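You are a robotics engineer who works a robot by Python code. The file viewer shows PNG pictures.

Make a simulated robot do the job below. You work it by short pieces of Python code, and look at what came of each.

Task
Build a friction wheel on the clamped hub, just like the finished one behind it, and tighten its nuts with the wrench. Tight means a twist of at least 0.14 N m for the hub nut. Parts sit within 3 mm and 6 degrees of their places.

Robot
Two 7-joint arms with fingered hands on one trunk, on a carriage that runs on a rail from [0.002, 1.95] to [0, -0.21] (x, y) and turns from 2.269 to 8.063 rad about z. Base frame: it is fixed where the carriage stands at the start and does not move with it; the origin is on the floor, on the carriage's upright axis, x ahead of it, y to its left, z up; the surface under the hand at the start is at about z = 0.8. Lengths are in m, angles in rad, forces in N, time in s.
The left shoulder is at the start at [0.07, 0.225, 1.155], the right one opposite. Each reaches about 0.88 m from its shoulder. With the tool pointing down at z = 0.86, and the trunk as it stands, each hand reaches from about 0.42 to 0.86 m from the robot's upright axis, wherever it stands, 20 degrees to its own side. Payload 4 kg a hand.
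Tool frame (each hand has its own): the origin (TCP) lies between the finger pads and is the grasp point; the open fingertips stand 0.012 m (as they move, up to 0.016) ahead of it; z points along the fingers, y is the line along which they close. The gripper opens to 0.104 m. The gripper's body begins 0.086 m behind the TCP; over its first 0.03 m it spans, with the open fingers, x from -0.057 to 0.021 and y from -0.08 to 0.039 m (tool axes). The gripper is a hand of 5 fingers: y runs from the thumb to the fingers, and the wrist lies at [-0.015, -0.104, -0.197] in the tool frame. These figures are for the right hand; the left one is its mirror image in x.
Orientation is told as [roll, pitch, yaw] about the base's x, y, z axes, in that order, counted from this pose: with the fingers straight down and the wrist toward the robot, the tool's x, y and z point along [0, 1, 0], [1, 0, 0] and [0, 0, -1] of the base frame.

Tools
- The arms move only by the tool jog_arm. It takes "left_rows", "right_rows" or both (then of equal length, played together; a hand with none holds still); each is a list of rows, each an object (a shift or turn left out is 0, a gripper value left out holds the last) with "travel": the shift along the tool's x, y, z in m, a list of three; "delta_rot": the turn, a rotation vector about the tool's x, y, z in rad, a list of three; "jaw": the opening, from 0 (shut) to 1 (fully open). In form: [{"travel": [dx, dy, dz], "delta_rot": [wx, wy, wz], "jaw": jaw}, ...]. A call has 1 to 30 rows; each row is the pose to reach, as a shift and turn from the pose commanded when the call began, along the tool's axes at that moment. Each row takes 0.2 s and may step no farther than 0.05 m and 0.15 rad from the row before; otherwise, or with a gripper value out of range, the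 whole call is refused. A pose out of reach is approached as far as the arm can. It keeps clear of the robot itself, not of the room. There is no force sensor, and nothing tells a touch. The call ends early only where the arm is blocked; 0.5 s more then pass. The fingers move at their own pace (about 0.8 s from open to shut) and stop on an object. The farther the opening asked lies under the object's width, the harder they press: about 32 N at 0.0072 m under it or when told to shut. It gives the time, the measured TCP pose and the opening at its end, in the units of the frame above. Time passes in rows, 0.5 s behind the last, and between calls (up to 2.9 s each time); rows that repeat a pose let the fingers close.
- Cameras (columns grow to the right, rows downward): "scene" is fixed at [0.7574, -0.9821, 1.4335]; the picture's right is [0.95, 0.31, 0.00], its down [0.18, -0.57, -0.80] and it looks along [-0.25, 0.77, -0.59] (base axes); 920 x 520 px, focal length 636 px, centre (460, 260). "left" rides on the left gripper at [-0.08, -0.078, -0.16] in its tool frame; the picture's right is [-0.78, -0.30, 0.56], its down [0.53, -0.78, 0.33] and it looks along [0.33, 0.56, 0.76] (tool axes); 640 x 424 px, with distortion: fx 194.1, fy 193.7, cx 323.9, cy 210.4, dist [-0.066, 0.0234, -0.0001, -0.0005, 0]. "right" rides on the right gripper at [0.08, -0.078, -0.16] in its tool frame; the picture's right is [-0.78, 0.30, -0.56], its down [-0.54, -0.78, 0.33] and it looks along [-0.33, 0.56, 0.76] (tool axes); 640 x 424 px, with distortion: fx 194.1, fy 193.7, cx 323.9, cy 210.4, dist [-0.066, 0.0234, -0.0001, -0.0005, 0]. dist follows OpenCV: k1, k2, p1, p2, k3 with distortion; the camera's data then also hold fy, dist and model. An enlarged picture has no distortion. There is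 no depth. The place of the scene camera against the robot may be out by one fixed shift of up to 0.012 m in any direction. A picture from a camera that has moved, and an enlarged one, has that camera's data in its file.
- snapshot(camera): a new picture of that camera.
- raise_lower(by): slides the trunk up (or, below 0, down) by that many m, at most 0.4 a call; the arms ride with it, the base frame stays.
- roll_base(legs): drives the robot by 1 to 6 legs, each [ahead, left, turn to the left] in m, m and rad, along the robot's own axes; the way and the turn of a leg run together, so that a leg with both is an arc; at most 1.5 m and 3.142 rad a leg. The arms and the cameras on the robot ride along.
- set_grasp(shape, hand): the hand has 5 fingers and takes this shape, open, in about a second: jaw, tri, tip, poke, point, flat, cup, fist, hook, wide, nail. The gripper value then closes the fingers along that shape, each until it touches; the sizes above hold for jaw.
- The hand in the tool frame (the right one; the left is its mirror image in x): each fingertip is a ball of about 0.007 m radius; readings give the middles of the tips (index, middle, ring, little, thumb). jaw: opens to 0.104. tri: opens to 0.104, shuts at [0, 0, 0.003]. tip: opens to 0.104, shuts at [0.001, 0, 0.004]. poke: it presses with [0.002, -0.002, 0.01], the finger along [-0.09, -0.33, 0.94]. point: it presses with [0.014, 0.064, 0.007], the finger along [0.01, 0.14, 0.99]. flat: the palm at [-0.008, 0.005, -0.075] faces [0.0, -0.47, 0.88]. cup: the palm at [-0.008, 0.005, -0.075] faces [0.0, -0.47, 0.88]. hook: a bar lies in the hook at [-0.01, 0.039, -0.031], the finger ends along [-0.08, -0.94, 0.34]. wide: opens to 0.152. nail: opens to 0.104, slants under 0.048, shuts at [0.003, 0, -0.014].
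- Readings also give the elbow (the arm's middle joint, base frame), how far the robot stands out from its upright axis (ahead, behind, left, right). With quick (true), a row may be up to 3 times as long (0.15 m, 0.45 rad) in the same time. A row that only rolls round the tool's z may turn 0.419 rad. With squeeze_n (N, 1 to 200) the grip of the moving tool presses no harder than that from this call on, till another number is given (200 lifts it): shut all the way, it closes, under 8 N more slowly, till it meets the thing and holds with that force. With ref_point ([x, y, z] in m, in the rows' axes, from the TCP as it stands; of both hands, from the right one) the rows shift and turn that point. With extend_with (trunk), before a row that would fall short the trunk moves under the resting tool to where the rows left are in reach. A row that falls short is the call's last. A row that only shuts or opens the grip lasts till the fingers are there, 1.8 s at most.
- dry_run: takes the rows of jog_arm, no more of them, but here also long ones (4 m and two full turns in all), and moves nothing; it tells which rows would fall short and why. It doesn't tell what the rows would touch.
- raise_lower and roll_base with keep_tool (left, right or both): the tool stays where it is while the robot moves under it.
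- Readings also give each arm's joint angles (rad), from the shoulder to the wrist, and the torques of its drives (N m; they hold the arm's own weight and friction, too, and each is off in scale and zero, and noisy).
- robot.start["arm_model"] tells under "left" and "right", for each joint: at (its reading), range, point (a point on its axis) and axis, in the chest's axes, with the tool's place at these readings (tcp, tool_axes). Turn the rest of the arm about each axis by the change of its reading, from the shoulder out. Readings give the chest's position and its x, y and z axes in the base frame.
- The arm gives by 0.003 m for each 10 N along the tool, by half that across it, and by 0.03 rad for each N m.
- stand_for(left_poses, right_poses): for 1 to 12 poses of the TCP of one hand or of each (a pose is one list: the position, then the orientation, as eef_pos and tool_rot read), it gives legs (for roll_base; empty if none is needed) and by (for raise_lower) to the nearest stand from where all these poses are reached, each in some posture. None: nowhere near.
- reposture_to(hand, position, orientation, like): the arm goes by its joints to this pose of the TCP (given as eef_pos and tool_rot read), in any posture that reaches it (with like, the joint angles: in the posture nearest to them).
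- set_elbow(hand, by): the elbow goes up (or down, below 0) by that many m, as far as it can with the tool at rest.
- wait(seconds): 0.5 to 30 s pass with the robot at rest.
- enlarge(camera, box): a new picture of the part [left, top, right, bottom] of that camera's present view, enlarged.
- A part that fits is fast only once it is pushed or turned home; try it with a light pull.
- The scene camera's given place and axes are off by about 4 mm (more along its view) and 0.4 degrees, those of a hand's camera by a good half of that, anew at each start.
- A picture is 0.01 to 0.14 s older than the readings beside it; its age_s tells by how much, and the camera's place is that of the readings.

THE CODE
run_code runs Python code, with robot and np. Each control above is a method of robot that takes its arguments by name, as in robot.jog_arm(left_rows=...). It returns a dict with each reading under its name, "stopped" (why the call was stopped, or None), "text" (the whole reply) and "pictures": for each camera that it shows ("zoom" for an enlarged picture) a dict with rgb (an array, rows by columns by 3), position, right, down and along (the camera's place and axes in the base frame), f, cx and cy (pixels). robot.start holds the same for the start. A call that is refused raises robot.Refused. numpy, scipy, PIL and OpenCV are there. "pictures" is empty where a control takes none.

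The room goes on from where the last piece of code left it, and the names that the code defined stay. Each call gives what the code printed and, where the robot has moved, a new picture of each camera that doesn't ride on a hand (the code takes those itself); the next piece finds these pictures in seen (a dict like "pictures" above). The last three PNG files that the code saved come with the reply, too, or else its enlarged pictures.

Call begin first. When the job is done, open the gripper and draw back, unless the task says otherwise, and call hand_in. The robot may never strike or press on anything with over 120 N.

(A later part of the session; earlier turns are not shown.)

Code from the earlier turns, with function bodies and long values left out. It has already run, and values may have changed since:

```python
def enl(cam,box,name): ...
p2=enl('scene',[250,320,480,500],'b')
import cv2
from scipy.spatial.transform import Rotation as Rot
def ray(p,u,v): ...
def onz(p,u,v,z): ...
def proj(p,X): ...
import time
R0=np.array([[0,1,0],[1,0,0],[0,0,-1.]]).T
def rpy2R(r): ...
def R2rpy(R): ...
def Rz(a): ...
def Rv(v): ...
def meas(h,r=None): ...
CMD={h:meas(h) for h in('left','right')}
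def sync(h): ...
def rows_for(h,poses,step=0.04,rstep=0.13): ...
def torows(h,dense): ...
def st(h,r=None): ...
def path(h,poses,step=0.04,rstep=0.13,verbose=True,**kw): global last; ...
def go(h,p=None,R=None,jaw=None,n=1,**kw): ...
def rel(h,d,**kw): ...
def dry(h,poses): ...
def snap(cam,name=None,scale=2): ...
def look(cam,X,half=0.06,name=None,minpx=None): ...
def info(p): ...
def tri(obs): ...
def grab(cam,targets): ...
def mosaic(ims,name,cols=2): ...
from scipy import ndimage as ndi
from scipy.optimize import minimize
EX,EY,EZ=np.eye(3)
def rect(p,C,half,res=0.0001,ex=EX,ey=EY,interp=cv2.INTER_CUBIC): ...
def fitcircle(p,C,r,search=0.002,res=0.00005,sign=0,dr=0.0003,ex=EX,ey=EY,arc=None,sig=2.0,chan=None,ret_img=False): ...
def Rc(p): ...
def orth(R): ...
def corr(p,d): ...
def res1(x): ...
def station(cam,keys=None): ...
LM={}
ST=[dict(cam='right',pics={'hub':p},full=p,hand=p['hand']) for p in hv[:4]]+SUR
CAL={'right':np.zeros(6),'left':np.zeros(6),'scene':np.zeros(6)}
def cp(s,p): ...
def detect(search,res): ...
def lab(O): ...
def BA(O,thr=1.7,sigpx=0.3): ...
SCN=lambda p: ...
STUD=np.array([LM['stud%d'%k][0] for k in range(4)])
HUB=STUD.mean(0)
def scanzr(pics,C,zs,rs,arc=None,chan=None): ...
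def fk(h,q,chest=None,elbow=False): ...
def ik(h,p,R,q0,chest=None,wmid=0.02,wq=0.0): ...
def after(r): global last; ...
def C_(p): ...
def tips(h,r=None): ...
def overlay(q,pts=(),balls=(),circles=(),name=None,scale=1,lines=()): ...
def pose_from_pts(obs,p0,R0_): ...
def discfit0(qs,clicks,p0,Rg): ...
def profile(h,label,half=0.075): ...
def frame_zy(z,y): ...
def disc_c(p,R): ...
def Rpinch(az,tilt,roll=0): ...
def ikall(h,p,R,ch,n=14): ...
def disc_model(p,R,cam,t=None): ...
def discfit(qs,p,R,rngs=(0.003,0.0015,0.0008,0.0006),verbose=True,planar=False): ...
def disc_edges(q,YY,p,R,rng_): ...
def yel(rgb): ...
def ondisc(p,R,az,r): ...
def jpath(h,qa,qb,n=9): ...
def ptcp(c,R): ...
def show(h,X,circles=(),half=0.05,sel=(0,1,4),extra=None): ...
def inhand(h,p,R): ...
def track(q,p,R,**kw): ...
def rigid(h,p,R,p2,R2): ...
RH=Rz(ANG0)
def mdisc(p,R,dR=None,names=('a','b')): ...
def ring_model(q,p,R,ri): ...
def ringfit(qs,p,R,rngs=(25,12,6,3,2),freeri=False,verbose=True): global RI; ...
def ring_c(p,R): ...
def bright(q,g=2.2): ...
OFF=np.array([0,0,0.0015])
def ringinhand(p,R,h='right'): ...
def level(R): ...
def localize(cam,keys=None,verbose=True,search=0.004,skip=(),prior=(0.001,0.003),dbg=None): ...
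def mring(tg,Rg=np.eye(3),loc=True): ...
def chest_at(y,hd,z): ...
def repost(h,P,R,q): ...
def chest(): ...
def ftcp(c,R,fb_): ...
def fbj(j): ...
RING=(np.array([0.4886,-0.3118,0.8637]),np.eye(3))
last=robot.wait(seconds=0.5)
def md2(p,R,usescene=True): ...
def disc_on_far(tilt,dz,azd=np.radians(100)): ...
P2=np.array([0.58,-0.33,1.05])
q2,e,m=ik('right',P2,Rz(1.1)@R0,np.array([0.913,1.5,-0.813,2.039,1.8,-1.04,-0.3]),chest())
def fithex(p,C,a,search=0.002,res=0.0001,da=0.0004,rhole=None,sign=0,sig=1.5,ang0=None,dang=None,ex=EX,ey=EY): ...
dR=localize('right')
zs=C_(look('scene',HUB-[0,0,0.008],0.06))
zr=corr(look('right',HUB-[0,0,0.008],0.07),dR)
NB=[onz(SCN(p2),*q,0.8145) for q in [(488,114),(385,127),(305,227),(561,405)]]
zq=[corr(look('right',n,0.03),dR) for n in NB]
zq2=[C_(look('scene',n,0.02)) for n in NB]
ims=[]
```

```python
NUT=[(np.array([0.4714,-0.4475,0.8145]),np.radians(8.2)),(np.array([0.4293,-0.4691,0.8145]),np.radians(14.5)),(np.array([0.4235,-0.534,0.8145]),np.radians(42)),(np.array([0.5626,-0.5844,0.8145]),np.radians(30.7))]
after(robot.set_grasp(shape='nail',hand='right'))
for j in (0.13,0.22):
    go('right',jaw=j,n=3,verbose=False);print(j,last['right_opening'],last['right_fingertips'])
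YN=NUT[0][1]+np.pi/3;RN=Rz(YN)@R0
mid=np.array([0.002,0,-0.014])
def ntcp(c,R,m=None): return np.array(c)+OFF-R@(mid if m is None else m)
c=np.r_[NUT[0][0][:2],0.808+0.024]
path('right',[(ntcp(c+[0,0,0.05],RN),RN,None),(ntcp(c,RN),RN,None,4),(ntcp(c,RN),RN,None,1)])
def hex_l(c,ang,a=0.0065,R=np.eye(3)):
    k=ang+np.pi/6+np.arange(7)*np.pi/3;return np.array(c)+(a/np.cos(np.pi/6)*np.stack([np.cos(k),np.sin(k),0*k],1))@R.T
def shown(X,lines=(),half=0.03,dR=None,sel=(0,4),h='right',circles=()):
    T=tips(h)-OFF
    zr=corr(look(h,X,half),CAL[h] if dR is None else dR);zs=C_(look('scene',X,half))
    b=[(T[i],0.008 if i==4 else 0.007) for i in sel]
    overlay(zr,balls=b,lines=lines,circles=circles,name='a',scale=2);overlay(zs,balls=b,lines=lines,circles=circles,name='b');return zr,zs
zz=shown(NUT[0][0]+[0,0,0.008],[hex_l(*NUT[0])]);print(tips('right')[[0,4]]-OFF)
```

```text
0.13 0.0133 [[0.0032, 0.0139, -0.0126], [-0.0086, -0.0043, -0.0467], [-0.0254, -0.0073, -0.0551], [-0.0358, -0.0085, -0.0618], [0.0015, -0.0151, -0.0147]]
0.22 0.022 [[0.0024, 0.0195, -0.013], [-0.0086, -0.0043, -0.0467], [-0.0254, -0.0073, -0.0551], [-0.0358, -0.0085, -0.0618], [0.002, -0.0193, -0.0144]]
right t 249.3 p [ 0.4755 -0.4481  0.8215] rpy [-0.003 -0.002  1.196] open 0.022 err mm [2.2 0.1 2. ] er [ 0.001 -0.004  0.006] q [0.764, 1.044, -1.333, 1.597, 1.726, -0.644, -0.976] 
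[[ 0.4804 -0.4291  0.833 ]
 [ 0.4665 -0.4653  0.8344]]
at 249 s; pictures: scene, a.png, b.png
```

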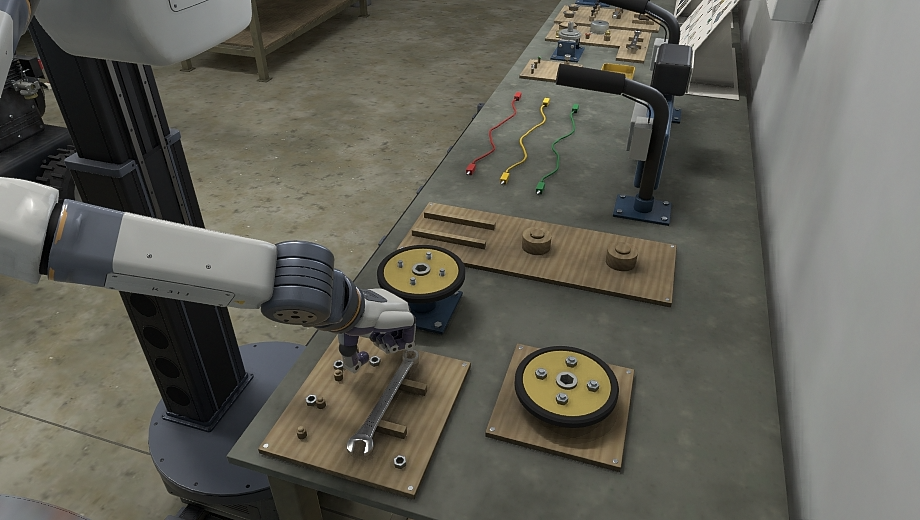

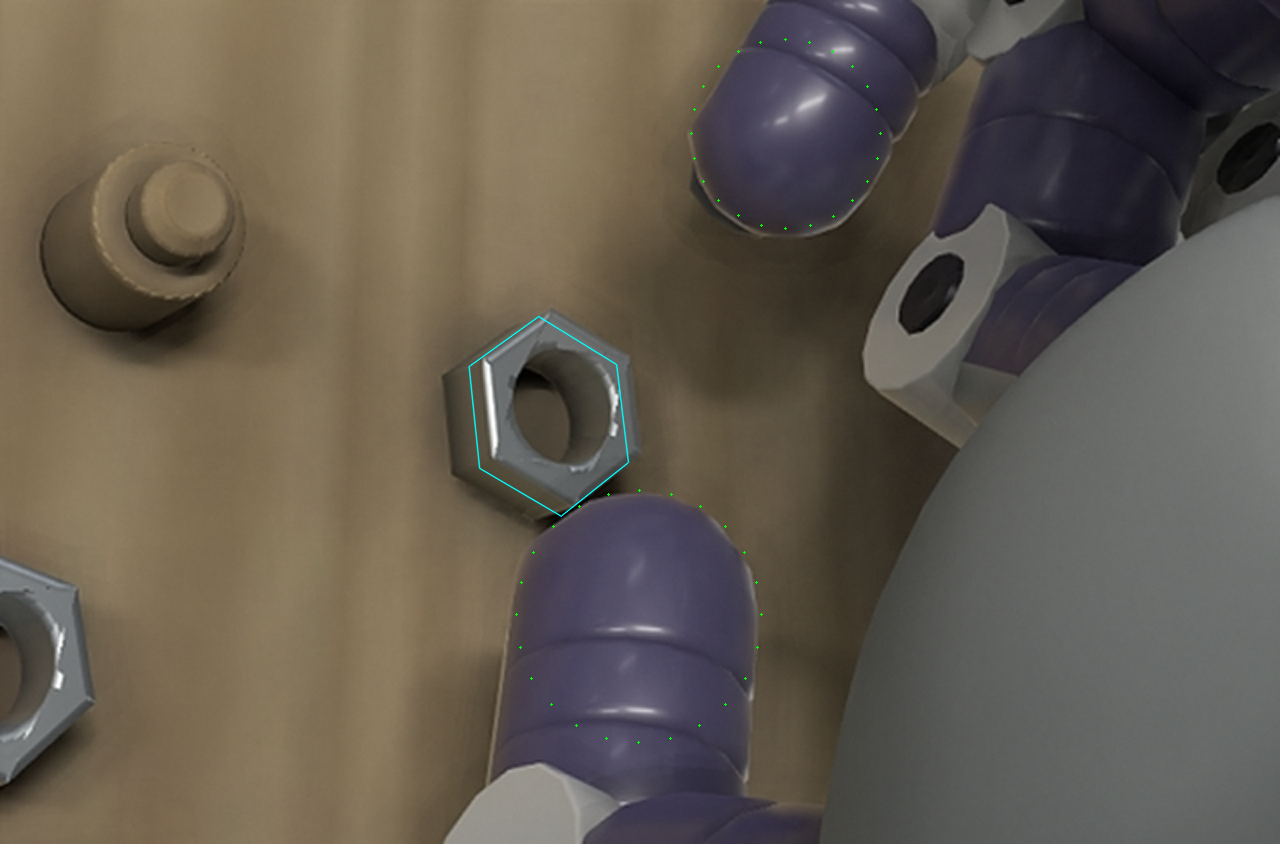

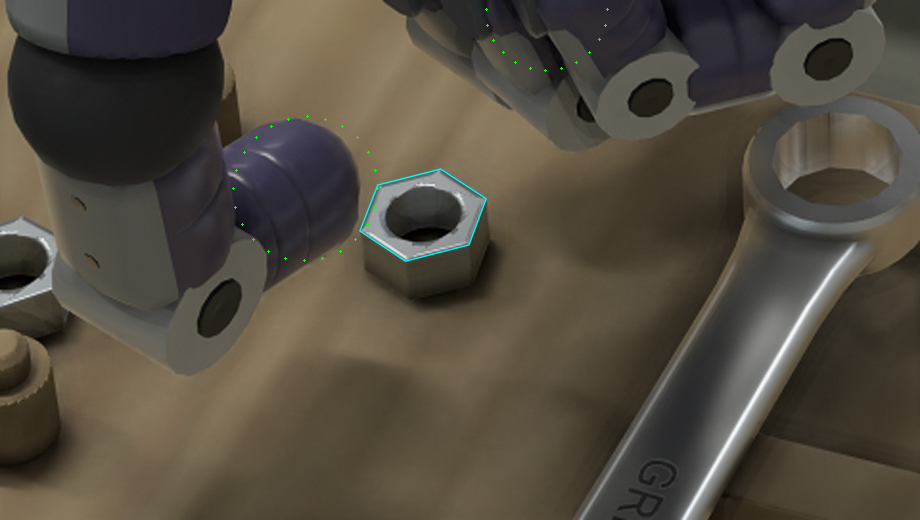

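```python
Mp=[];Mr=[]
for s in ST:
    if s['cam']=='right' and np.any(s['d']):
        q=corr(s['full'],CAL['right']+s['d']);t,R=s['hand'];Mp.append(R.T@(q['position']-(t-OFF)));Mr.append(R.T@orth(Rc(q)))
MP=np.mean(Mp,0);MR=Rot.from_matrix(np.array(Mr)).mean().as_matrix();print(MP,np.std(Mp,0))
def tool_from_cam(q):
    R=orth(Rc(q))@MR.T;return q['position']-R@MP,R
def est(verbose=True,**kw):
    d=localize('right',verbose=verbose,**kw);t,R=tool_from_cam(corr(snap('right'),d))
    tc,Rcm=CMD['right']
    if verbose: print('  true-cmd mm',np.round((t-(tc-OFF))*1000,1),'rot',np.round(Rot.from_matrix(R@Rcm.T).as_rotvec(),3),' true-read',np.round((t-(meas('right')[0]-OFF))*1000,1))
    return t,R,d
t,R,dR=est(dbg='c')
T=t+np.array(last['right_fingertips'])@R.T;print(T[[0,4]].mean(0)-NUT[0][0])
zr=corr(look('right',NUT[0][0]+[0,0,0.008],0.03),dR);zs=C_(look('scene',NUT[0][0]+[0,0,0.008],0.03))
b=[(T[0],0.007),(T[4],0.008)]
overlay(zr,balls=b,lines=[hex_l(*NUT[0])],name='a',scale=2);overlay(zs,balls=b,name='b');
```

```text
[ 0.0781 -0.0793 -0.1614] [0.0008 0.0007 0.0005]
right loc stud0:0.2 stud1:0.9 stud2:0.5 stud3:1.3 ns0:0.5 ns2:0.4 d [-0.7  1.  -0.5  1.9 -2.1  2.4]
  true-cmd mm [ 0.8 -0.4  0.9] rot [ 0.002 -0.002  0.005]  true-read [-1.4 -0.6 -1.1]
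[ 0.0007 -0.0003  0.0181]
at 249 s; pictures: c.png, a.png, b.png
```

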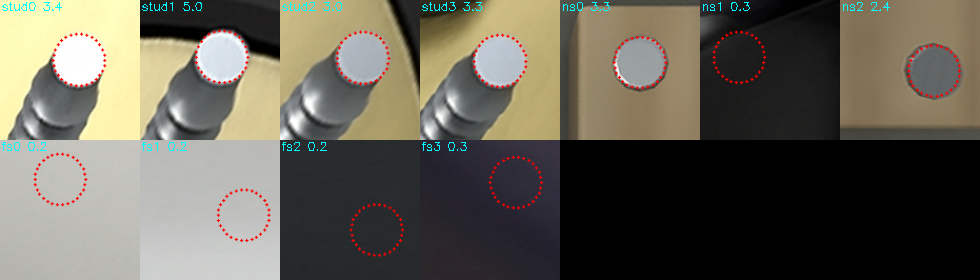

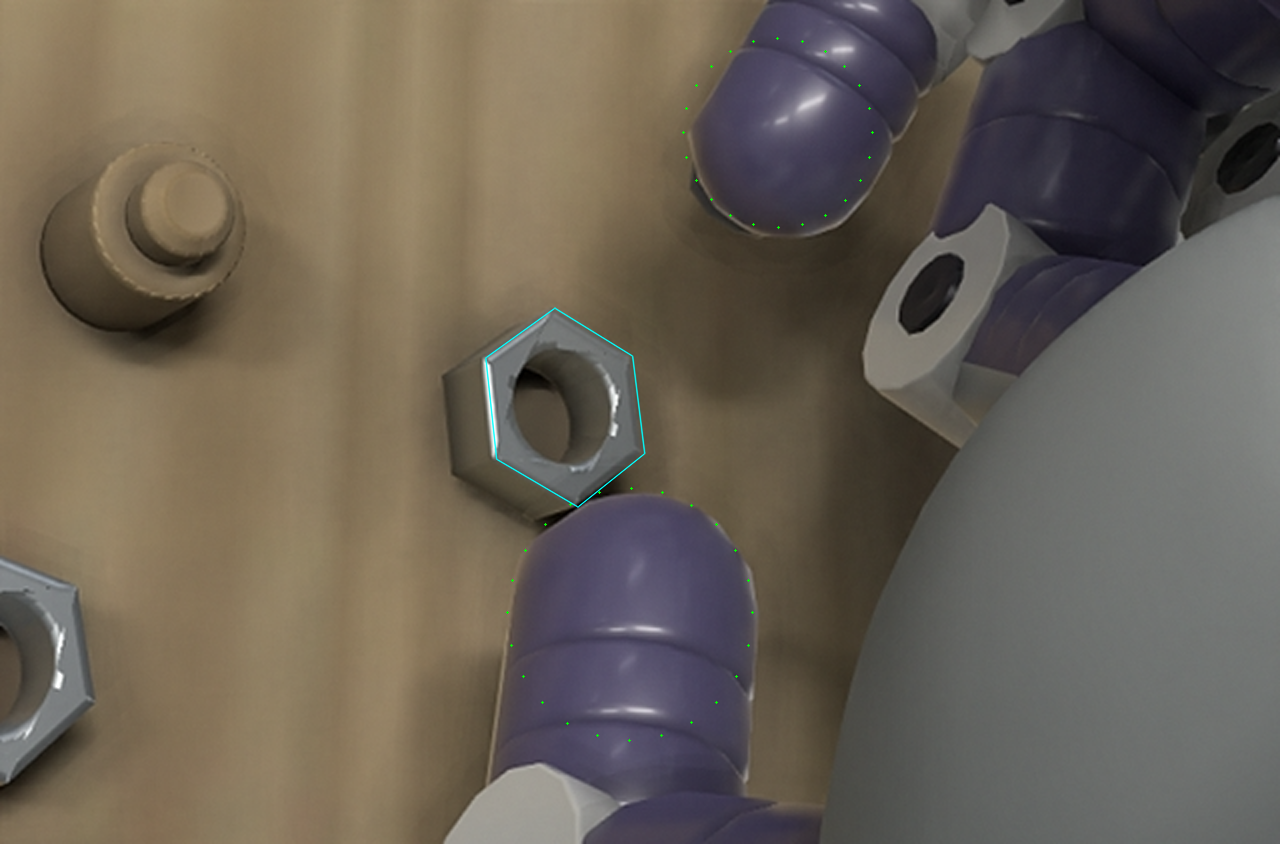

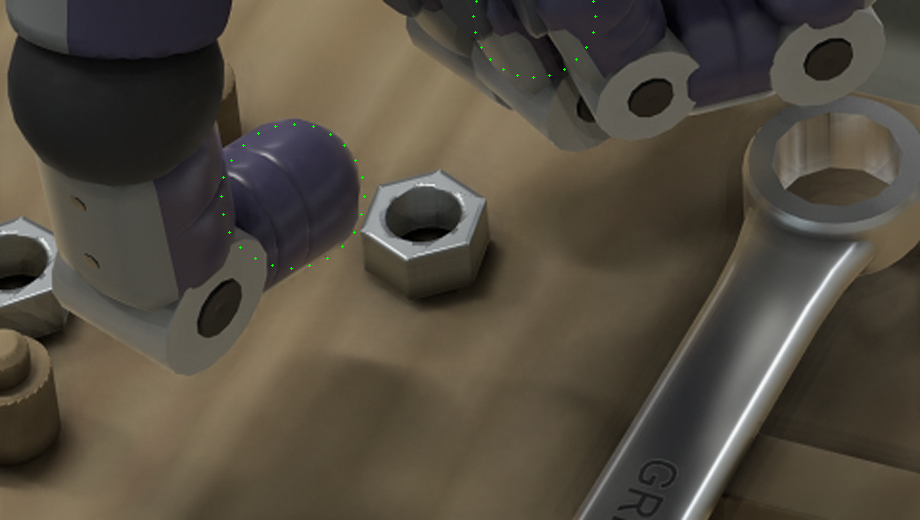

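```python
def pick_nut(N,t,R,depth=0.0055):
    T=t+np.array(last['right_fingertips'])@R.T;m=T[[0,4]].mean(0)
    d=np.r_[N[:2],0.808+depth]-m;tc,Rc_=CMD['right'];g=tc+d
    path('right',[(g+[0,0,0.012],Rc_,None,2),(g,Rc_,None,3),(g,Rc_,0.0,1)],squeeze_n=5)
    print(last['right_fingertips'])
    z0=look('right',N,0.025)
    path('right',[(g+[0,0,0.024],Rc_,None,3)])
    print(last['right_fingertips'])
    z1=look('right',N+[0,0,0.02],0.025);mosaic([z0,z1],'a');zs=look('scene',N+[0,0,0.015],0.025,'b')
pick_nut(NUT[0][0],t,R)
```

```text
right t 251.5 p [ 0.4755 -0.4481  0.8019] rpy [-0.003 -0.002  1.194] open 0.0107 err mm [ 2.9 -0.1  1.5] er [ 0.001 -0.004  0.004] q [0.733, 1.016, -1.328, 1.55, 1.74, -0.625, -1.019] 
[[0.0037, 0.0108, -0.0134], [-0.0086, -0.0043, -0.0467], [-0.0254, -0.0073, -0.0551], [-0.0358, -0.0085, -0.0618], [0.002, -0.0151, -0.0149]]
right t 252.7 p [ 0.4739 -0.4486  0.8253] rpy [-0.003 -0.002  1.194] open 0.0088 err mm [ 1.3 -0.6  0.9] er [ 0.001 -0.004  0.004] q [0.778, 1.056, -1.347, 1.613, 1.726, -0.639, -0.963] 
[[0.0045, 0.0104, -0.0139], [-0.0089, -0.0038, -0.0574], [-0.0251, -0.0074, -0.0624], [-0.0359, -0.007, -0.0688], [0.0029, -0.015, -0.0153]]
at 253 s; pictures: scene, a.png, b.png
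```

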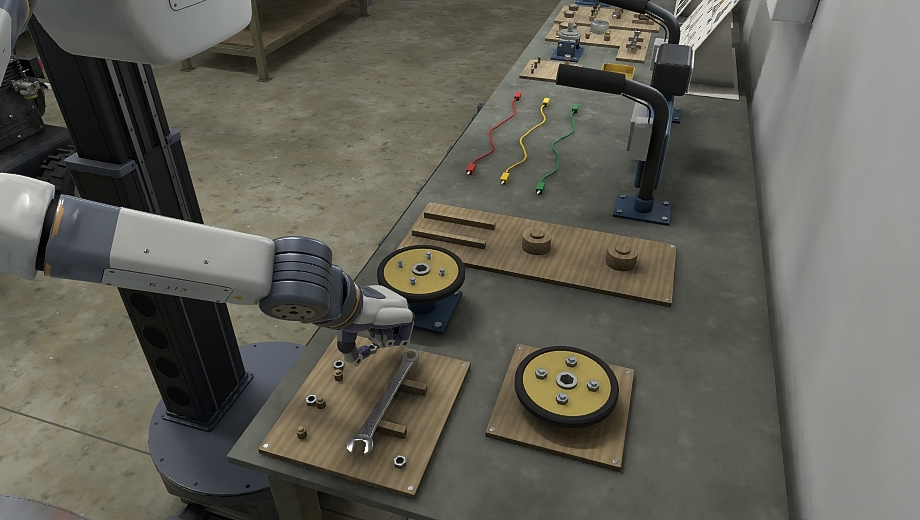

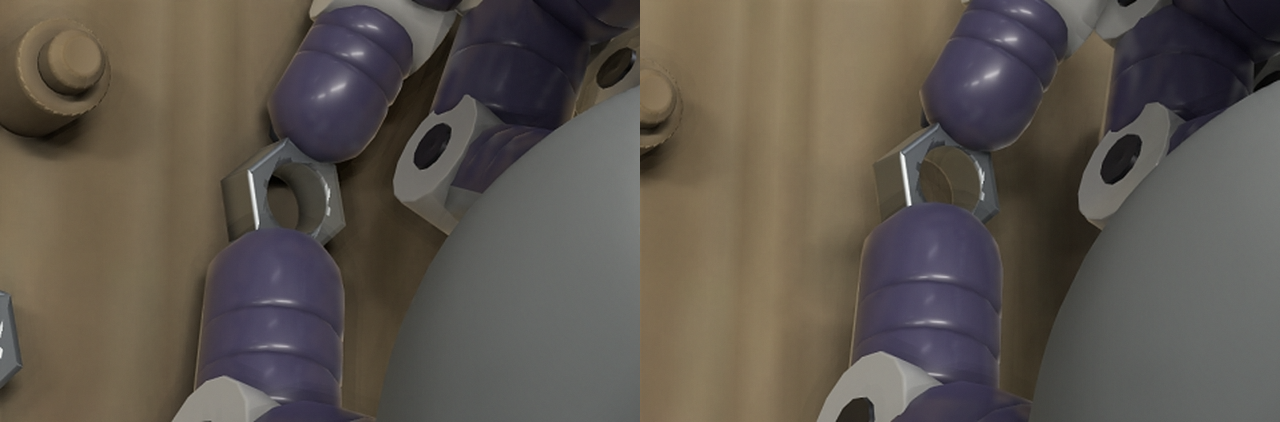

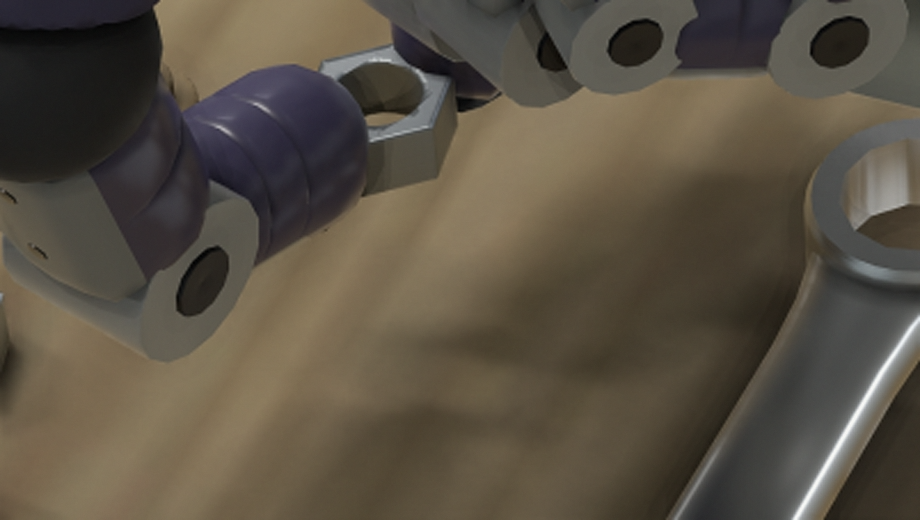

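```python
NA,NH,NBR=0.00635,0.0065,0.00435
def nut_edges():
    """points, tangents, and two face normals (an edge shows if either face does); origin: middle of the top face"""
    P=[];T=[];F1=[];F2=[];W=[]
    for k in range(6):
        a=k*np.pi/3;n=np.array([np.cos(a),np.sin(a),0]);tt=np.array([-n[1],n[0],0]);n2=np.array([np.cos(a+np.pi/3),np.sin(a+np.pi/3),0])
        for s in np.linspace(-0.45,0.45,9):
            P.append(n*NA+tt*s*NA-[0,0,0.0001]);T.append(tt);F1.append(n);F2.append(EZ);W.append(1)
            P.append(n*0.0065+tt*s*NA-[0,0,NH-0.0002]);T.append(tt);F1.append(n);F2.append(-EZ);W.append(0.8)
        for s in np.linspace(0.15,0.85,7):
            P.append((n+n2)/np.linalg.norm(n+n2)*0.0074-[0,0,s*NH]);T.append(EZ);F1.append(n);F2.append(n2);W.append(0.8)
    for a in np.linspace(0,2*np.pi,36,endpoint=False):
        n=np.array([np.cos(a),np.sin(a),0]);P.append(n*NBR);T.append(np.array([-n[1],n[0],0]));F1.append(EZ);F2.append(EZ);W.append(1)
    return [np.array(x,float) for x in (P,T,F1,F2,W)]
NE=nut_edges()
def fastproj(q,X):
    c=(X-q['position'])@Rc(q);return np.array([q['cx'],q['cy']])+q['f']*c[:,:2]/c[:,2:]
def nutprep(q,sig):
    a=q['rgb'].astype(float);g=np.log(a+25)
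    gx=ndi.gaussian_filter(g,(sig,sig,0),order=(0,1,0));gy=ndi.gaussian_filter(g,(sig,sig,0),order=(1,0,0))
    s=ndi.gaussian_filter(a,(1.5,1.5,0));purple=(s[...,2]>s[...,1]*1.12+2)&(s[...,0]>s[...,1]*0.98)
    m=ndi.gaussian_filter(1.0-ndi.binary_dilation(ndi.binary_opening(purple,iterations=2),iterations=4),1.5)
    J=[(gx*gx).mean(2)*sig**2,(gx*gy).mean(2)*sig**2,(gy*gy).mean(2)*sig**2]
    return J,m
def nutscore(qs,pre,p,R):
    P,T,F1,F2,W=NE;X=p+P@R.T;tot=0
    for q,(J,m) in zip(qs,pre):
        v=q['position']-X;v/=np.linalg.norm(v,axis=1)[:,None]
        vis=np.clip(np.maximum(((F1@R.T)*v).sum(1),((F2@R.T)*v).sum(1))*12,0,1)
        uv=fastproj(q,X);t2=fastproj(q,X+0.0002*T@R.T)-uv;L=np.linalg.norm(t2,axis=1);t2/=L[:,None]
        co=[uv[:,1]-0.5,uv[:,0]-0.5];a,b,c,mm=[ndi.map_coordinates(I,co,order=1) for I in J+[m]]
        gn=np.sqrt(np.maximum(a*t2[:,1]**2-2*b*t2[:,0]*t2[:,1]+c*t2[:,0]**2,0));gt=np.sqrt(np.maximum(a*t2[:,0]**2+2*b*t2[:,0]*t2[:,1]+c*t2[:,1]**2,0))
        tot+=(np.sqrt(np.maximum(gn-1.2*gt,0)+1e-4)*vis*mm*W*np.clip(L/L.max()*1.3,0,1)).sum()/100
    return tot
def nutlines(p,R):
    return [hex_l(p,0,NA,R),hex_l(p-NH*R[:,2],0,0.0065,R),np.array([p+NBR*(np.cos(a)*R[:,0]+np.sin(a)*R[:,1]) for a in np.linspace(0,2*np.pi,25)])]
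def nutfit(qs,p,R,sp=0.0015,sr=(0.15,0.15),nst=14,name='a',verbose=True,mask=(1,1,1,1,1,1)):
    rg=np.random.default_rng(1);mask=np.array(mask,bool);sc=np.array([1e-3]*3+[0.12]*3)
    def un(x):
        y=np.zeros(6);y[mask]=x;y=y*sc;return p+y[:3],Rv(y[3:])@R
    px=[q['f']/np.linalg.norm(q['position']-p)*1e-3 for q in qs]  # px per mm
    sd=(np.array([sp]*3+[sr[0],sr[0],sr[1]])/sc)[mask];n=mask.sum()
    pre=[nutprep(q,max(1,0.33*k)) for q,k in zip(qs,px)]
    X=np.vstack([np.zeros(n),rg.normal(size=(500,n))*sd]);v=np.array([nutscore(qs,pre,*un(x)) for x in X])
    cands=[]
    def opt(x,pre,st_,it):
        o=minimize(lambda x:-nutscore(qs,pre,*un(x)),x,method='Nelder-Mead',options=dict(initial_simplex=x+np.vstack([np.zeros(n),np.eye(n)*st_]),xatol=0.01,fatol=1e-4,maxfev=it));return o.fun,o.x
    for i in np.argsort(-v)[:nst]: cands.append(opt(X[i],pre,0.6,220))
    cands.sort(key=lambda c:c[0]);pre=[nutprep(q,max(0.9,0.14*k)) for q,k in zip(qs,px)]
    f,x=min([opt(c[1],pre,0.2,300) for c in cands[:3]],key=lambda c:c[0])
    p2,R2=un(x)
    if verbose: print('nut',p2,'n',np.round(R2[:,2],3),'tilt %.1f'%np.degrees(np.arccos(min(1,R2[2,2]))),'ang %.1f'%(np.degrees(np.arctan2(R2[1,0],R2[0,0]))%60),'score %.2f'%-f)
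    if name:
        ims=[]
        for q,k in zip(qs,px):
            s=18/k;im=overlay(q,lines=nutlines(p2,R2),scale=s);raw=overlay(q,scale=s);u,v_=(proj(q,p2-0.003*R2[:,2])[0]*s).astype(int)
            cr=lambda I:np.pad(I,((300,300),(300,300),(0,0)))[v_+300-220:v_+300+220,u+300-260:u+300+260]
            ims+=[cr(raw),cr(im)]
        mosaic(ims,name,2)
    return p2,R2
t,R,dR=est()
T=t+np.array(last['right_fingertips'])@R.T;m=T[[0,4]].mean(0)
qs=[corr(look('right',m,0.02,minpx=30),dR),C_(look('scene',m,0.02,minpx=40))]
t0=time.time();pN,RN_=nutfit(qs,m-[0,0,0.001],Rz(NUT[0][1]),sr=(0.2,0.1));print(time.time()-t0,R.T@(pN-t),R.T@RN_[:,2])
```

```text
right loc stud0:0.2 stud1:0.0 stud2:0.7 stud3:0.8 ns0:3.7 ns2:0.3 ds0:0.4 d [-1.   1.3 -0.5 -1.8 -1.3  1.6]
  true-cmd mm [ 0.  -0.3  1. ] rot [-0.001 -0.002  0.002]  true-read [-1.3  0.4  0. ]
nut [ 0.4692 -0.4487  0.8374] n [0.003 0.041 0.999] tilt 2.4 ang 8.2 score 0.48
3.1150782108306885 [ 0.003  -0.0018 -0.0135] [ 0.0098  0.0392 -0.9992]
at 253 s; pictures: a.png
```

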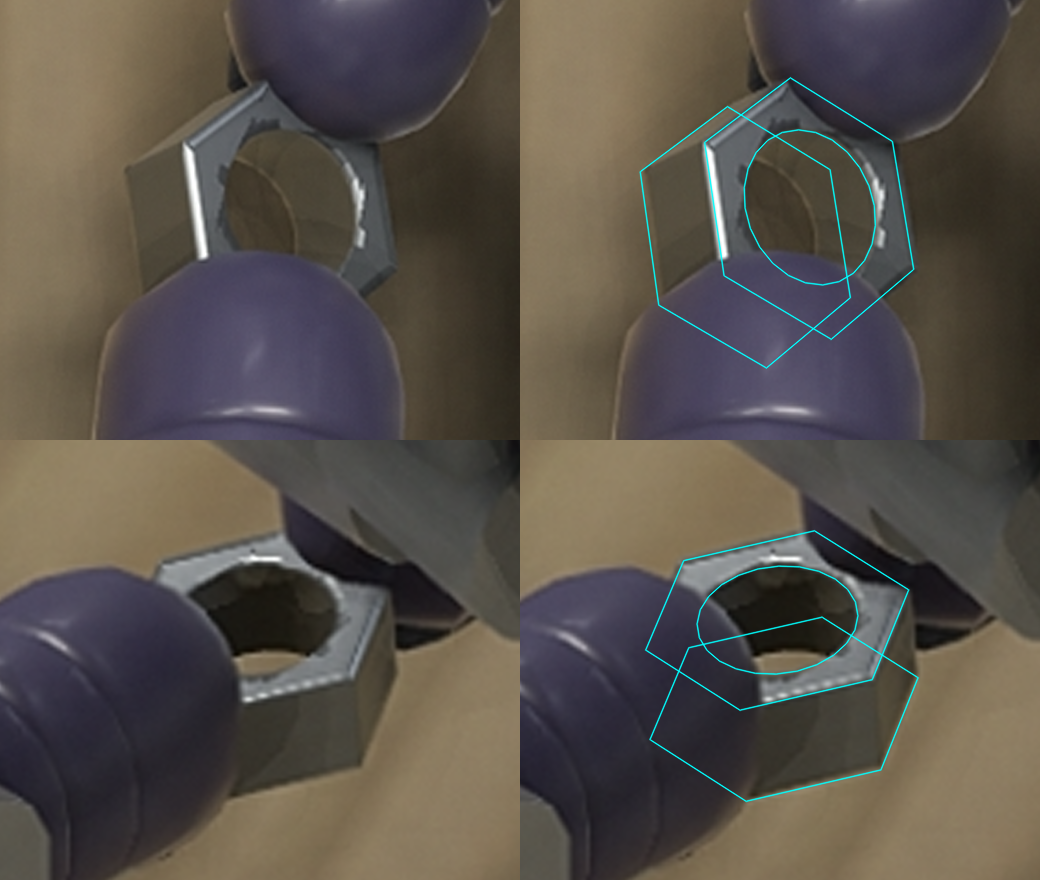

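```python
import inspect
print(st('right'))
print(last['text'])
```

```text
right t 252.7 p [ 0.4739 -0.4486  0.8253] rpy [-0.003 -0.002  1.194] open 0.0088 err mm [ 1.3 -0.6  0.9] er [ 0.001 -0.004  0.004] q [0.778, 1.056, -1.347, 1.613, 1.726, -0.639, -0.963] 
None
time: 252.7
left_eef_pos: [0.4749, -0.1395, 1.2915]
left_tool_rot: [-0.001, 0.002, -0.848]
left_opening: 0.0076
left_shape: tri
left_fingertips: [[-0.0083, 0.0111, 0.0042], [0.0089, 0.0099, 0.0042], [0.0249, -0.0067, -0.0551], [0.0355, -0.008, -0.0627], [0.0001, -0.0113, 0.0023]]
left_joint angles: [2.063, 0.712, -1.562, 1.939, 1.773, -1.148, 0.452]
left_joint torques: [13.18, -1.51, 8.24, -2.39, -0.16, 0.58, 0.19]
left_elbow: [0.3058, 0.2445, 1.4217]
right_eef_pos: [0.4739, -0.4486, 0.8253]
right_tool_rot: [-0.003, -0.002, 1.194]
right_opening: 0.0088
right_shape: nail
right_fingertips: [[0.0045, 0.0104, -0.0139], [-0.0089, -0.0038, -0.0574], [-0.0251, -0.0074, -0.0624], [-0.0359, -0.007, -0.0688], [0.0029, -0.015, -0.0153]]
right_joint angles: [0.778, 1.056, -1.347, 1.613, 1.726, -0.639, -0.963]
right_joint torques: [11.03, 6.79, 8.34, 1.55, 0.59, 0.27, -0.01]
right_elbow: [0.2076, -0.6993, 1.1654]
right joints allow a turn about the tool's z of: [0.175, -2.618]
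trunk travel left (down, up): [-0.793, 0.147]
robot x, y, heading: [0.0032, -0.1927, 0.003]
stands out: [0.538, 0.228, 2.361, 0.582]
chest position: [0.0004, -0.1901, 1.2977]
chest axes: [[1.0, 0.006, 0.0], [-0.006, 1.0, -0.0001], [0.0, 0.0001, 1.0]]
at 253 s; pictures: none, as the robot has not moved
```

```python
print(robot.start.keys())
print(robot.start['text'][:3000])
zs=look('scene',(0.517,-0.52,0.82),0.09,'a')
zf=look('scene',(0.7231,-0.4319,0.84),0.04,'b')
zh=look('scene',HUB,0.05,'c')
```

```text
dict_keys(['stopped', 'text', 'time', 'left_eef_pos', 'left_tool_rot', 'left_opening', 'left_shape', 'left_fingertips', 'left_joint angles', 'left_joint torques', 'left_elbow', 'right_eef_pos', 'right_tool_rot', 'right_opening', 'right_shape', 'right_fingertips', 'right_joint angles', 'right_joint torques', 'right_elbow', 'trunk travel left (down, up)', 'robot x, y, heading', 'stands out', 'chest position', 'chest axes', 'pictures', 'arm_model'])
time: 0.0
left_eef_pos: [0.5554, -0.0522, 1.0733]
left_tool_rot: [0.0, 0.0, 0.0]
left_opening: 0.1037
left_shape: jaw
left_fingertips: [[-0.0059, 0.0584, 0.0034], [0.011, 0.059, 0.0038], [0.0281, 0.0596, -0.0005], [0.0425, 0.0574, -0.0187], [-0.0003, -0.0586, 0.0024]]
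left_joint angles: [1.333, 0.033, -0.934, 1.649, 0.616, -2.002, 1.086]
left_joint torques: [16.82, -1.87, 6.9, 2.36, -0.52, 0.3, 0.21]
left_elbow: [0.4062, 0.2189, 1.0821]
right_eef_pos: [0.4266, -0.4565, 1.1607]
right_tool_rot: [0.0, 0.0, 0.0]
right_opening: 0.1034
right_shape: jaw
right_fingertips: [[0.006, 0.0575, 0.0026], [-0.0109, 0.0577, 0.0039], [-0.0277, 0.0583, -0.0001], [-0.0432, 0.0575, -0.0188], [0.0, -0.0591, 0.0023]]
right_joint angles: [0.208, 1.548, 0.485, 1.939, 1.569, -1.623, 0.358]
right_joint torques: [6.11, 13.26, 7.22, -1.81, -0.05, 0.72, 0.02]
right_elbow: [0.0874, -0.5657, 1.1592]
trunk travel left (down, up): [-0.65, 0.29]
robot x, y, heading: [0.0012, -0.0004, -0.001]
stands out: [0.632, 0.228, 2.17, 0.628]
chest position: [0.0009, 0.0001, 1.1548]
chest axes: [[1.0, 0.0, 0.0], [0.0, 1.0, 0.0], [0.0, 0.0, 1.0]]
at 253 s; pictures: a.png, b.png, c.png
```

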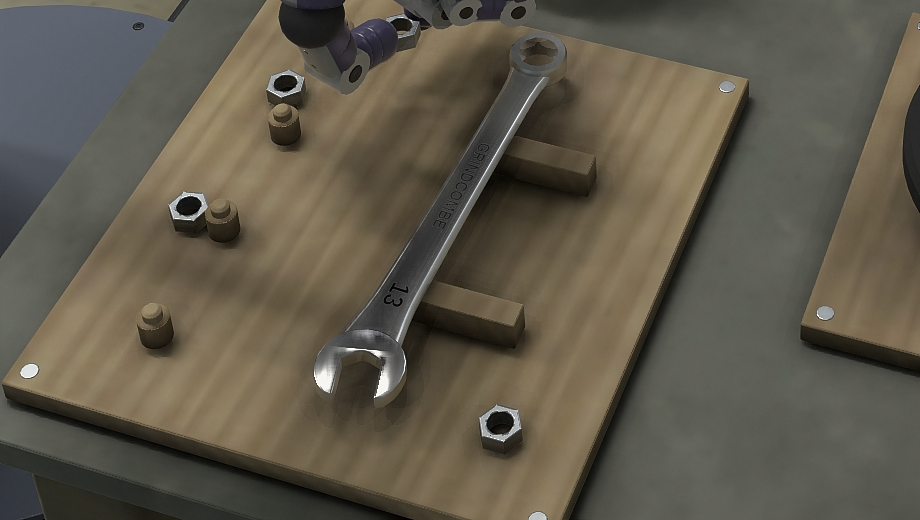

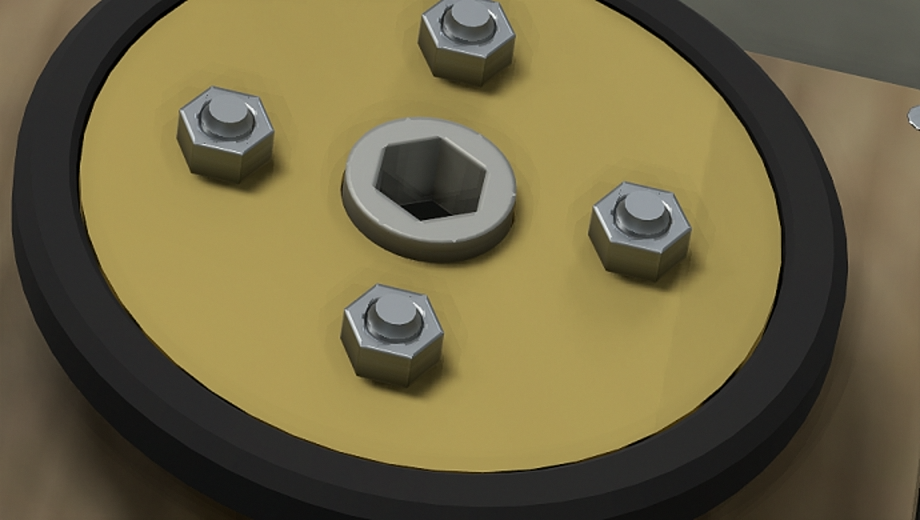

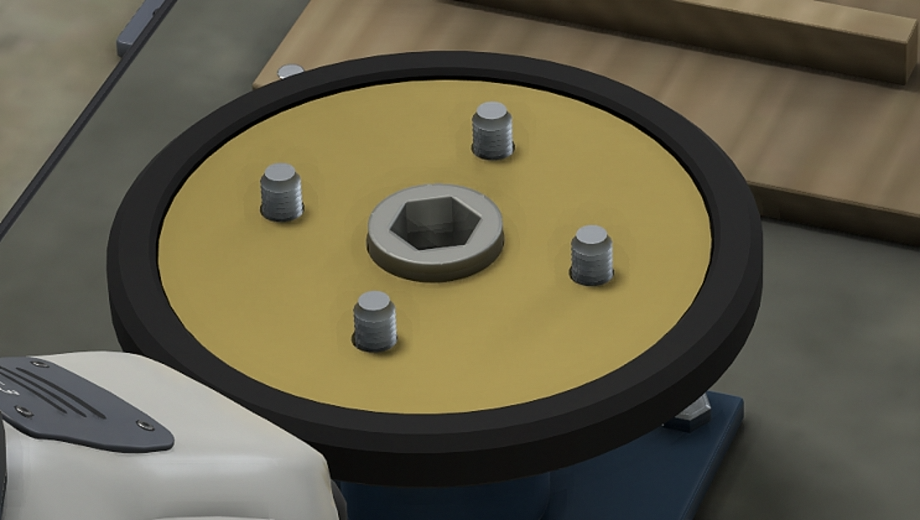

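```python
nT=np.array([0.003,-0.0018,-0.0135])
print(CMD['right'][0], STUD)
rel('right',[0,0,0.085],n=6)
Rg=Rz(0.5)@R0
g=np.array([STUD[3][0],STUD[3][1],0.900])+OFF-Rg@nT
path('right',[(g+[0,0,0.012],Rg,None,6),(g,Rg,None,2)])
t,R,dR=est()
m=t+R@nT
print(m, last['right_fingertips'])
qr=corr(look('right',m,0.025,minpx=30),dR); qs_=C_(look('scene',m,0.03,minpx=40))
mosaic([qr['rgb'],qs_['rgb']],'a',1)
```

```text
[ 0.4726 -0.448   0.8244] [[ 0.4562 -0.3112  0.878 ]
 [ 0.4884 -0.2792  0.8779]
 [ 0.5203 -0.3113  0.878 ]
 [ 0.4882 -0.3433  0.878 ]]
right t 254.4 p [ 0.4738 -0.4476  0.9112] rpy [-0.005 -0.002  1.194] open 0.0087 err mm [1.2 0.4 1.8] er [ 0.    -0.005  0.004] q [0.881, 1.164, -1.288, 1.792, 1.693, -0.768, -0.803] 
right t 256.4 p [ 0.4933 -0.3451  0.8893] rpy [0.    0.    0.503] open 0.0084 err mm [ 2.1 -0.1  1.3] er [0.    0.    0.003] q [0.77, 0.911, -1.269, 1.974, 0.599, -0.899, 0.696] 
right loc stud0:1.6 stud1:1.1 stud2:0.6 ns0:1.3 ns2:0.8 ds0:0.2 d [-0.3  0.3  0.1 -1.6 -0.6  1.9]
  true-cmd mm [1.6 0.  0.7] rot [0.001 0.001 0.001]  true-read [-0.4  0.1 -0.6]
[ 0.4898 -0.3433  0.9007] [[0.0045, 0.0104, -0.0139], [-0.0091, -0.003, -0.0567], [-0.0247, -0.0043, -0.0643], [-0.0368, -0.0061, -0.0695], [0.003, -0.0127, -0.0153]]
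at 256 s; pictures: scene, a.png
```

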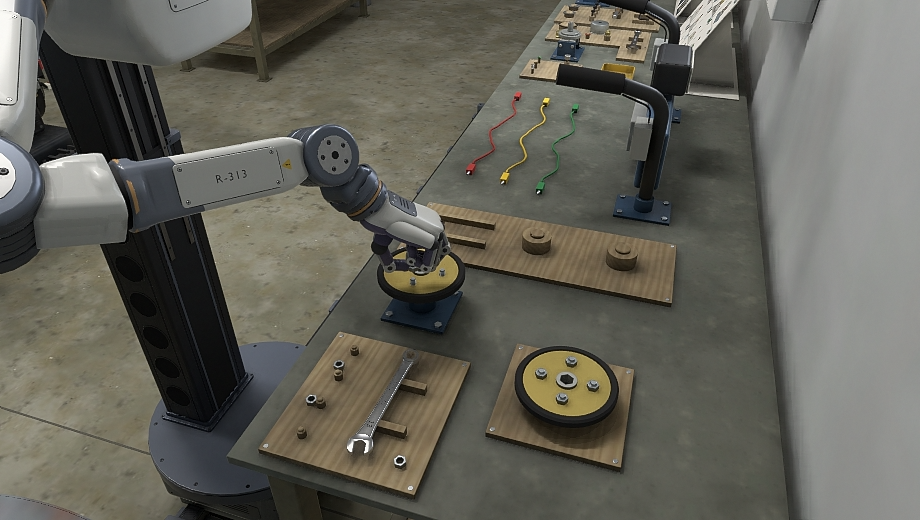

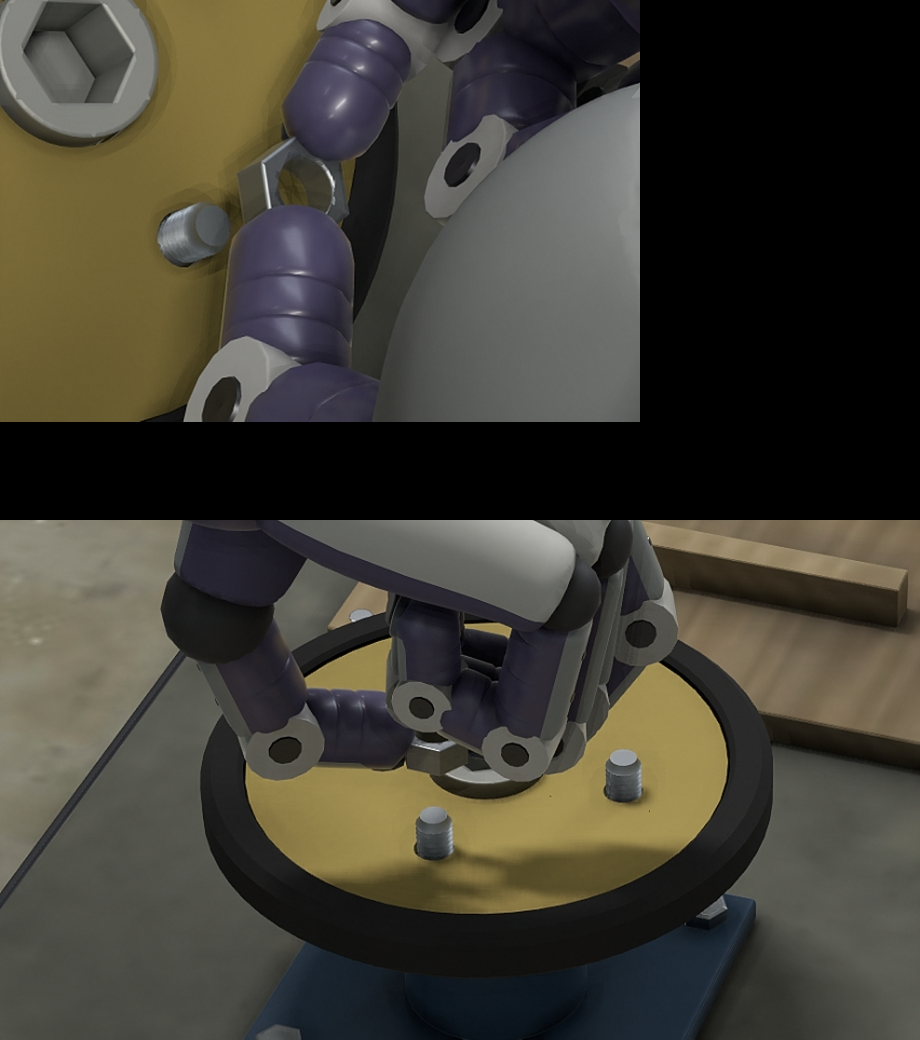

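```python
RN0=Rz(0.5-1.19)@RN_
pN,RN_=nutfit([qr,qs_],m,RN0,sp=0.0015,sr=(0.15,0.12),name='a')
print('in tool',np.round(R.T@(pN-t),4))
```

```text
nut [ 0.4894 -0.3431  0.9009] n [0.036 0.024 0.999] tilt 2.5 ang 28.8 score 0.47
in tool [ 0.0033 -0.0021 -0.0137]
at 256 s; pictures: a.png
```

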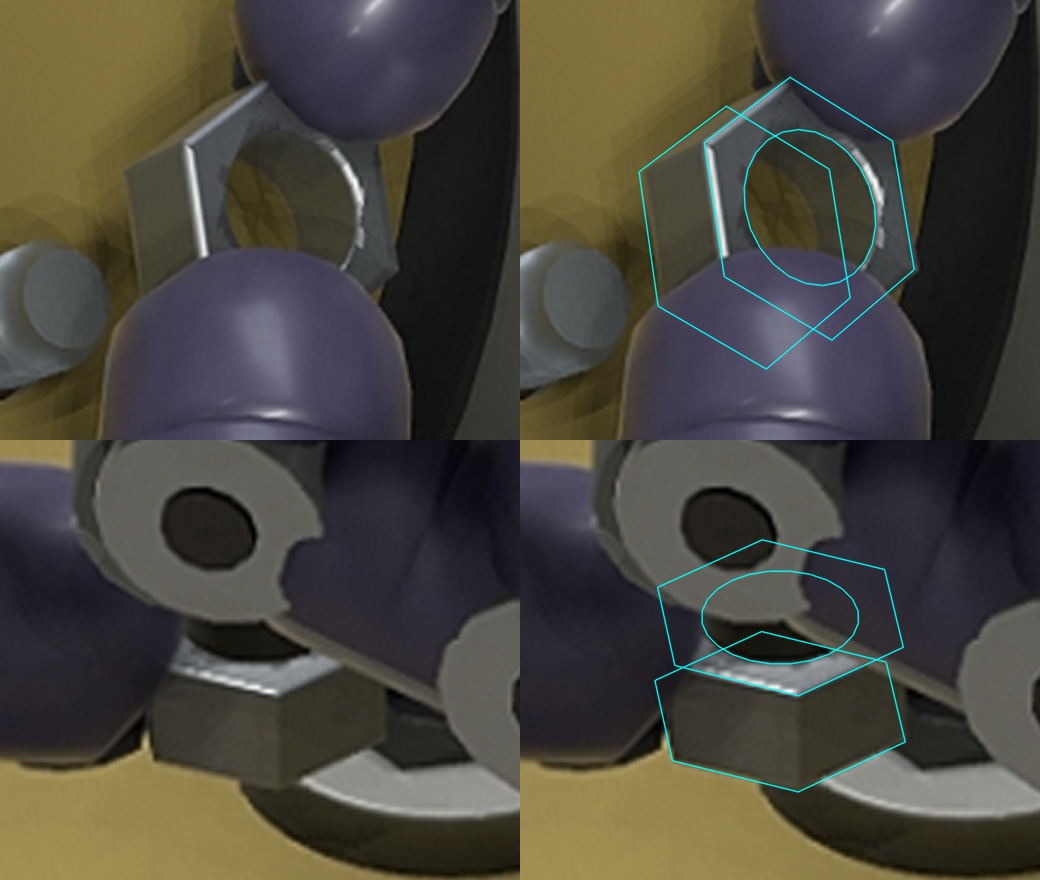

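```python
def see_nut(p,Rn,name='a',skip=(),use_scene=True,**kw):
    global t,R,dR,qr,qs_
    t,R,dR=est(skip=skip)
    qr=corr(look('right',p,0.02,minpx=30),dR); qs_=C_(look('scene',p,0.02,minpx=40))
    p2,R2=nutfit([qr,qs_] if use_scene else [qr],p,Rn,name=name,**kw)
    print('in tool',np.round(R.T@(p2-t),4),'tips',np.array(last['right_fingertips'])[[0,4]].tolist())
    return p2,R2
tgt=np.r_[STUD[3][:2],0.8868]
g,Rg=rigid('right',pN,RN_,tgt,level(RN_))
path('right',[(g+[0,0,0.004],Rg,None,3),(g,Rg,None,3)])
pN,RN_=see_nut(tgt,level(RN_),sp=0.001,sr=(0.06,0.06))
print((pN-tgt)*1000)
```

```text
right t 257.9 p [ 0.4929 -0.345   0.8751] rpy [ 0.001 -0.044  0.505] open 0.0085 err mm [ 2.4 -0.1  1.2] er [-0.002 -0.002  0.005] q [0.716, 0.915, -1.264, 1.962, 0.517, -0.831, 0.726] 
right loc stud0:1.1 stud1:0.6 stud2:1.2 ns0:1.7 ns2:0.6 ds0:0.2 d [ 0.1  0.2 -0.4  1.2 -1.1  2.1]
  true-cmd mm [ 1.5 -0.3  0.6] rot [-0.002 -0.001  0.002]  true-read [-1.  -0.2 -0.6]
nut [ 0.4878 -0.3436  0.8865] n [-0.052  0.007  0.999] tilt 3.0 ang 29.1 score 0.42
in tool [ 0.0034 -0.0022 -0.0136] tips [[0.0045, 0.0104, -0.0139], [0.0031, -0.0143, -0.0156]]
[-0.3567 -0.2886 -0.3121]
at 258 s; pictures: scene, a.png
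```

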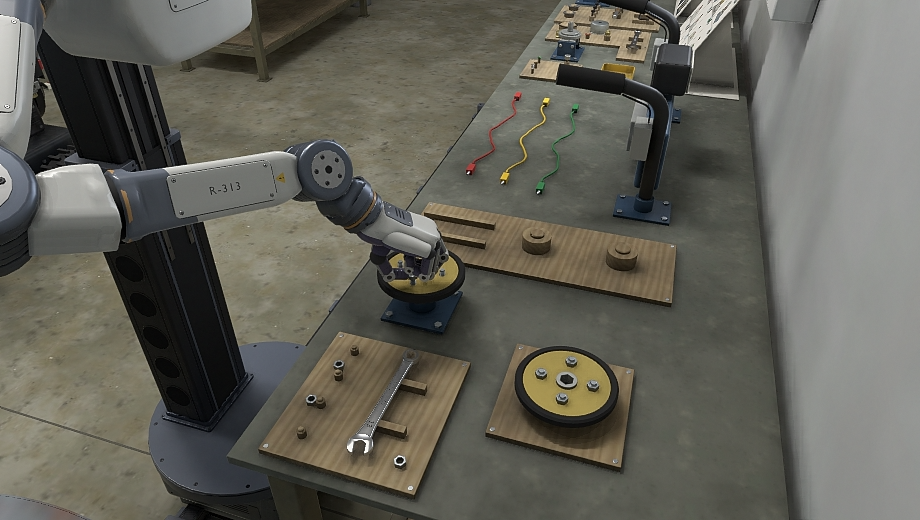

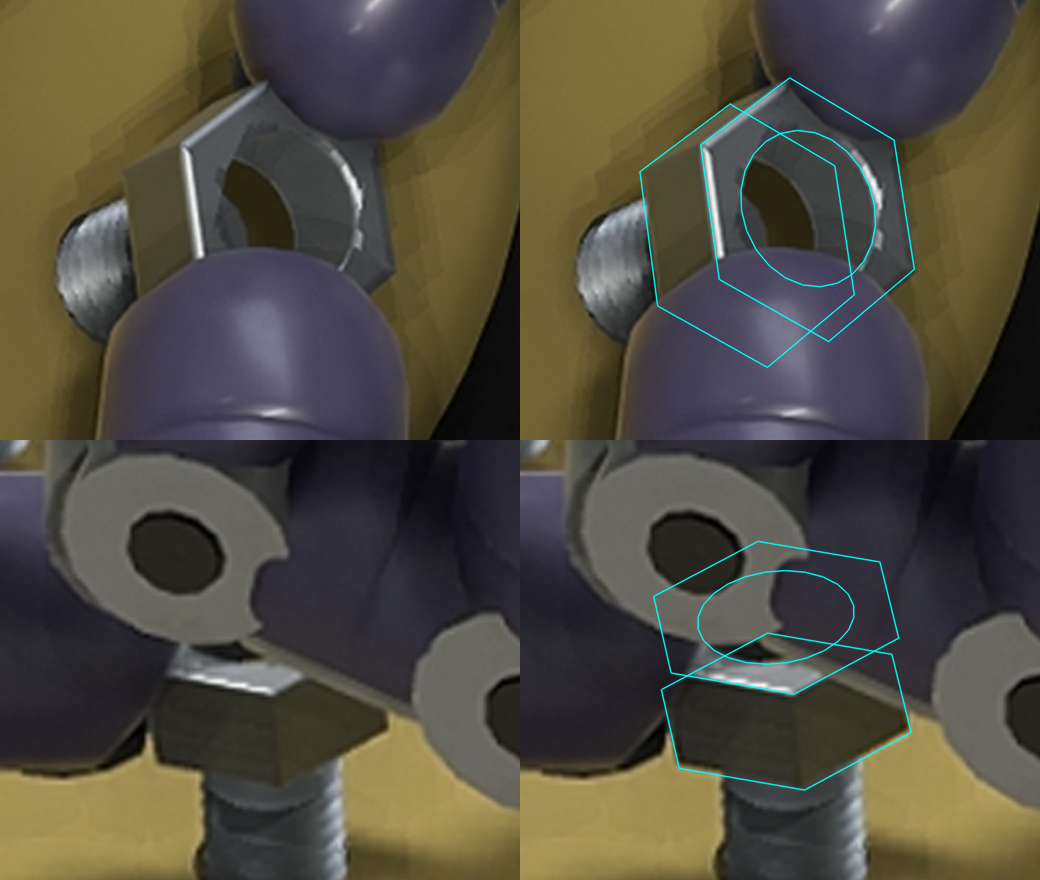

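```python
Rn_est=Rv([0,-0.025,0])@level(RN_)
tgt=np.r_[STUD[3][:2],0.8825]
g,Rg=rigid('right',pN,Rn_est,tgt,level(RN_))
path('right',[(g+[0,0,0.004],Rg,None,2),(g,Rg,None,4)])
pN,RN_=see_nut(tgt,level(RN_),sp=0.001,sr=(0.06,0.06))
print((pN-tgt)*1000)
```

```text
right t 259.4 p [ 0.4921 -0.3453  0.8714] rpy [ 0.012 -0.027  0.503] open 0.0085 err mm [ 1.6 -0.7  1.5] er [-0.    -0.007  0.003] q [0.723, 0.911, -1.267, 1.946, 0.546, -0.829, 0.71] 
right loc stud0:0.4 stud1:0.4 stud2:0.9 ns0:1.6 ns2:1.9 ds0:0.3 d [-0.1  0.3  0.8  0.4  0.9  0.3]
  true-cmd mm [ 1.6 -0.7  1.3] rot [ 0.    -0.008  0.003]  true-read [-0.  -0.  -0.2]
nut [ 0.4882 -0.3431  0.8813] n [0.002 0.006 1.   ] tilt 0.4 ang 27.4 score 0.40
in tool [ 0.0039 -0.0021 -0.0116] tips [[0.0045, 0.0104, -0.0139], [0.0031, -0.0143, -0.0156]]
[-0.0199  0.1303 -1.2346]
at 259 s; pictures: scene, a.png
```

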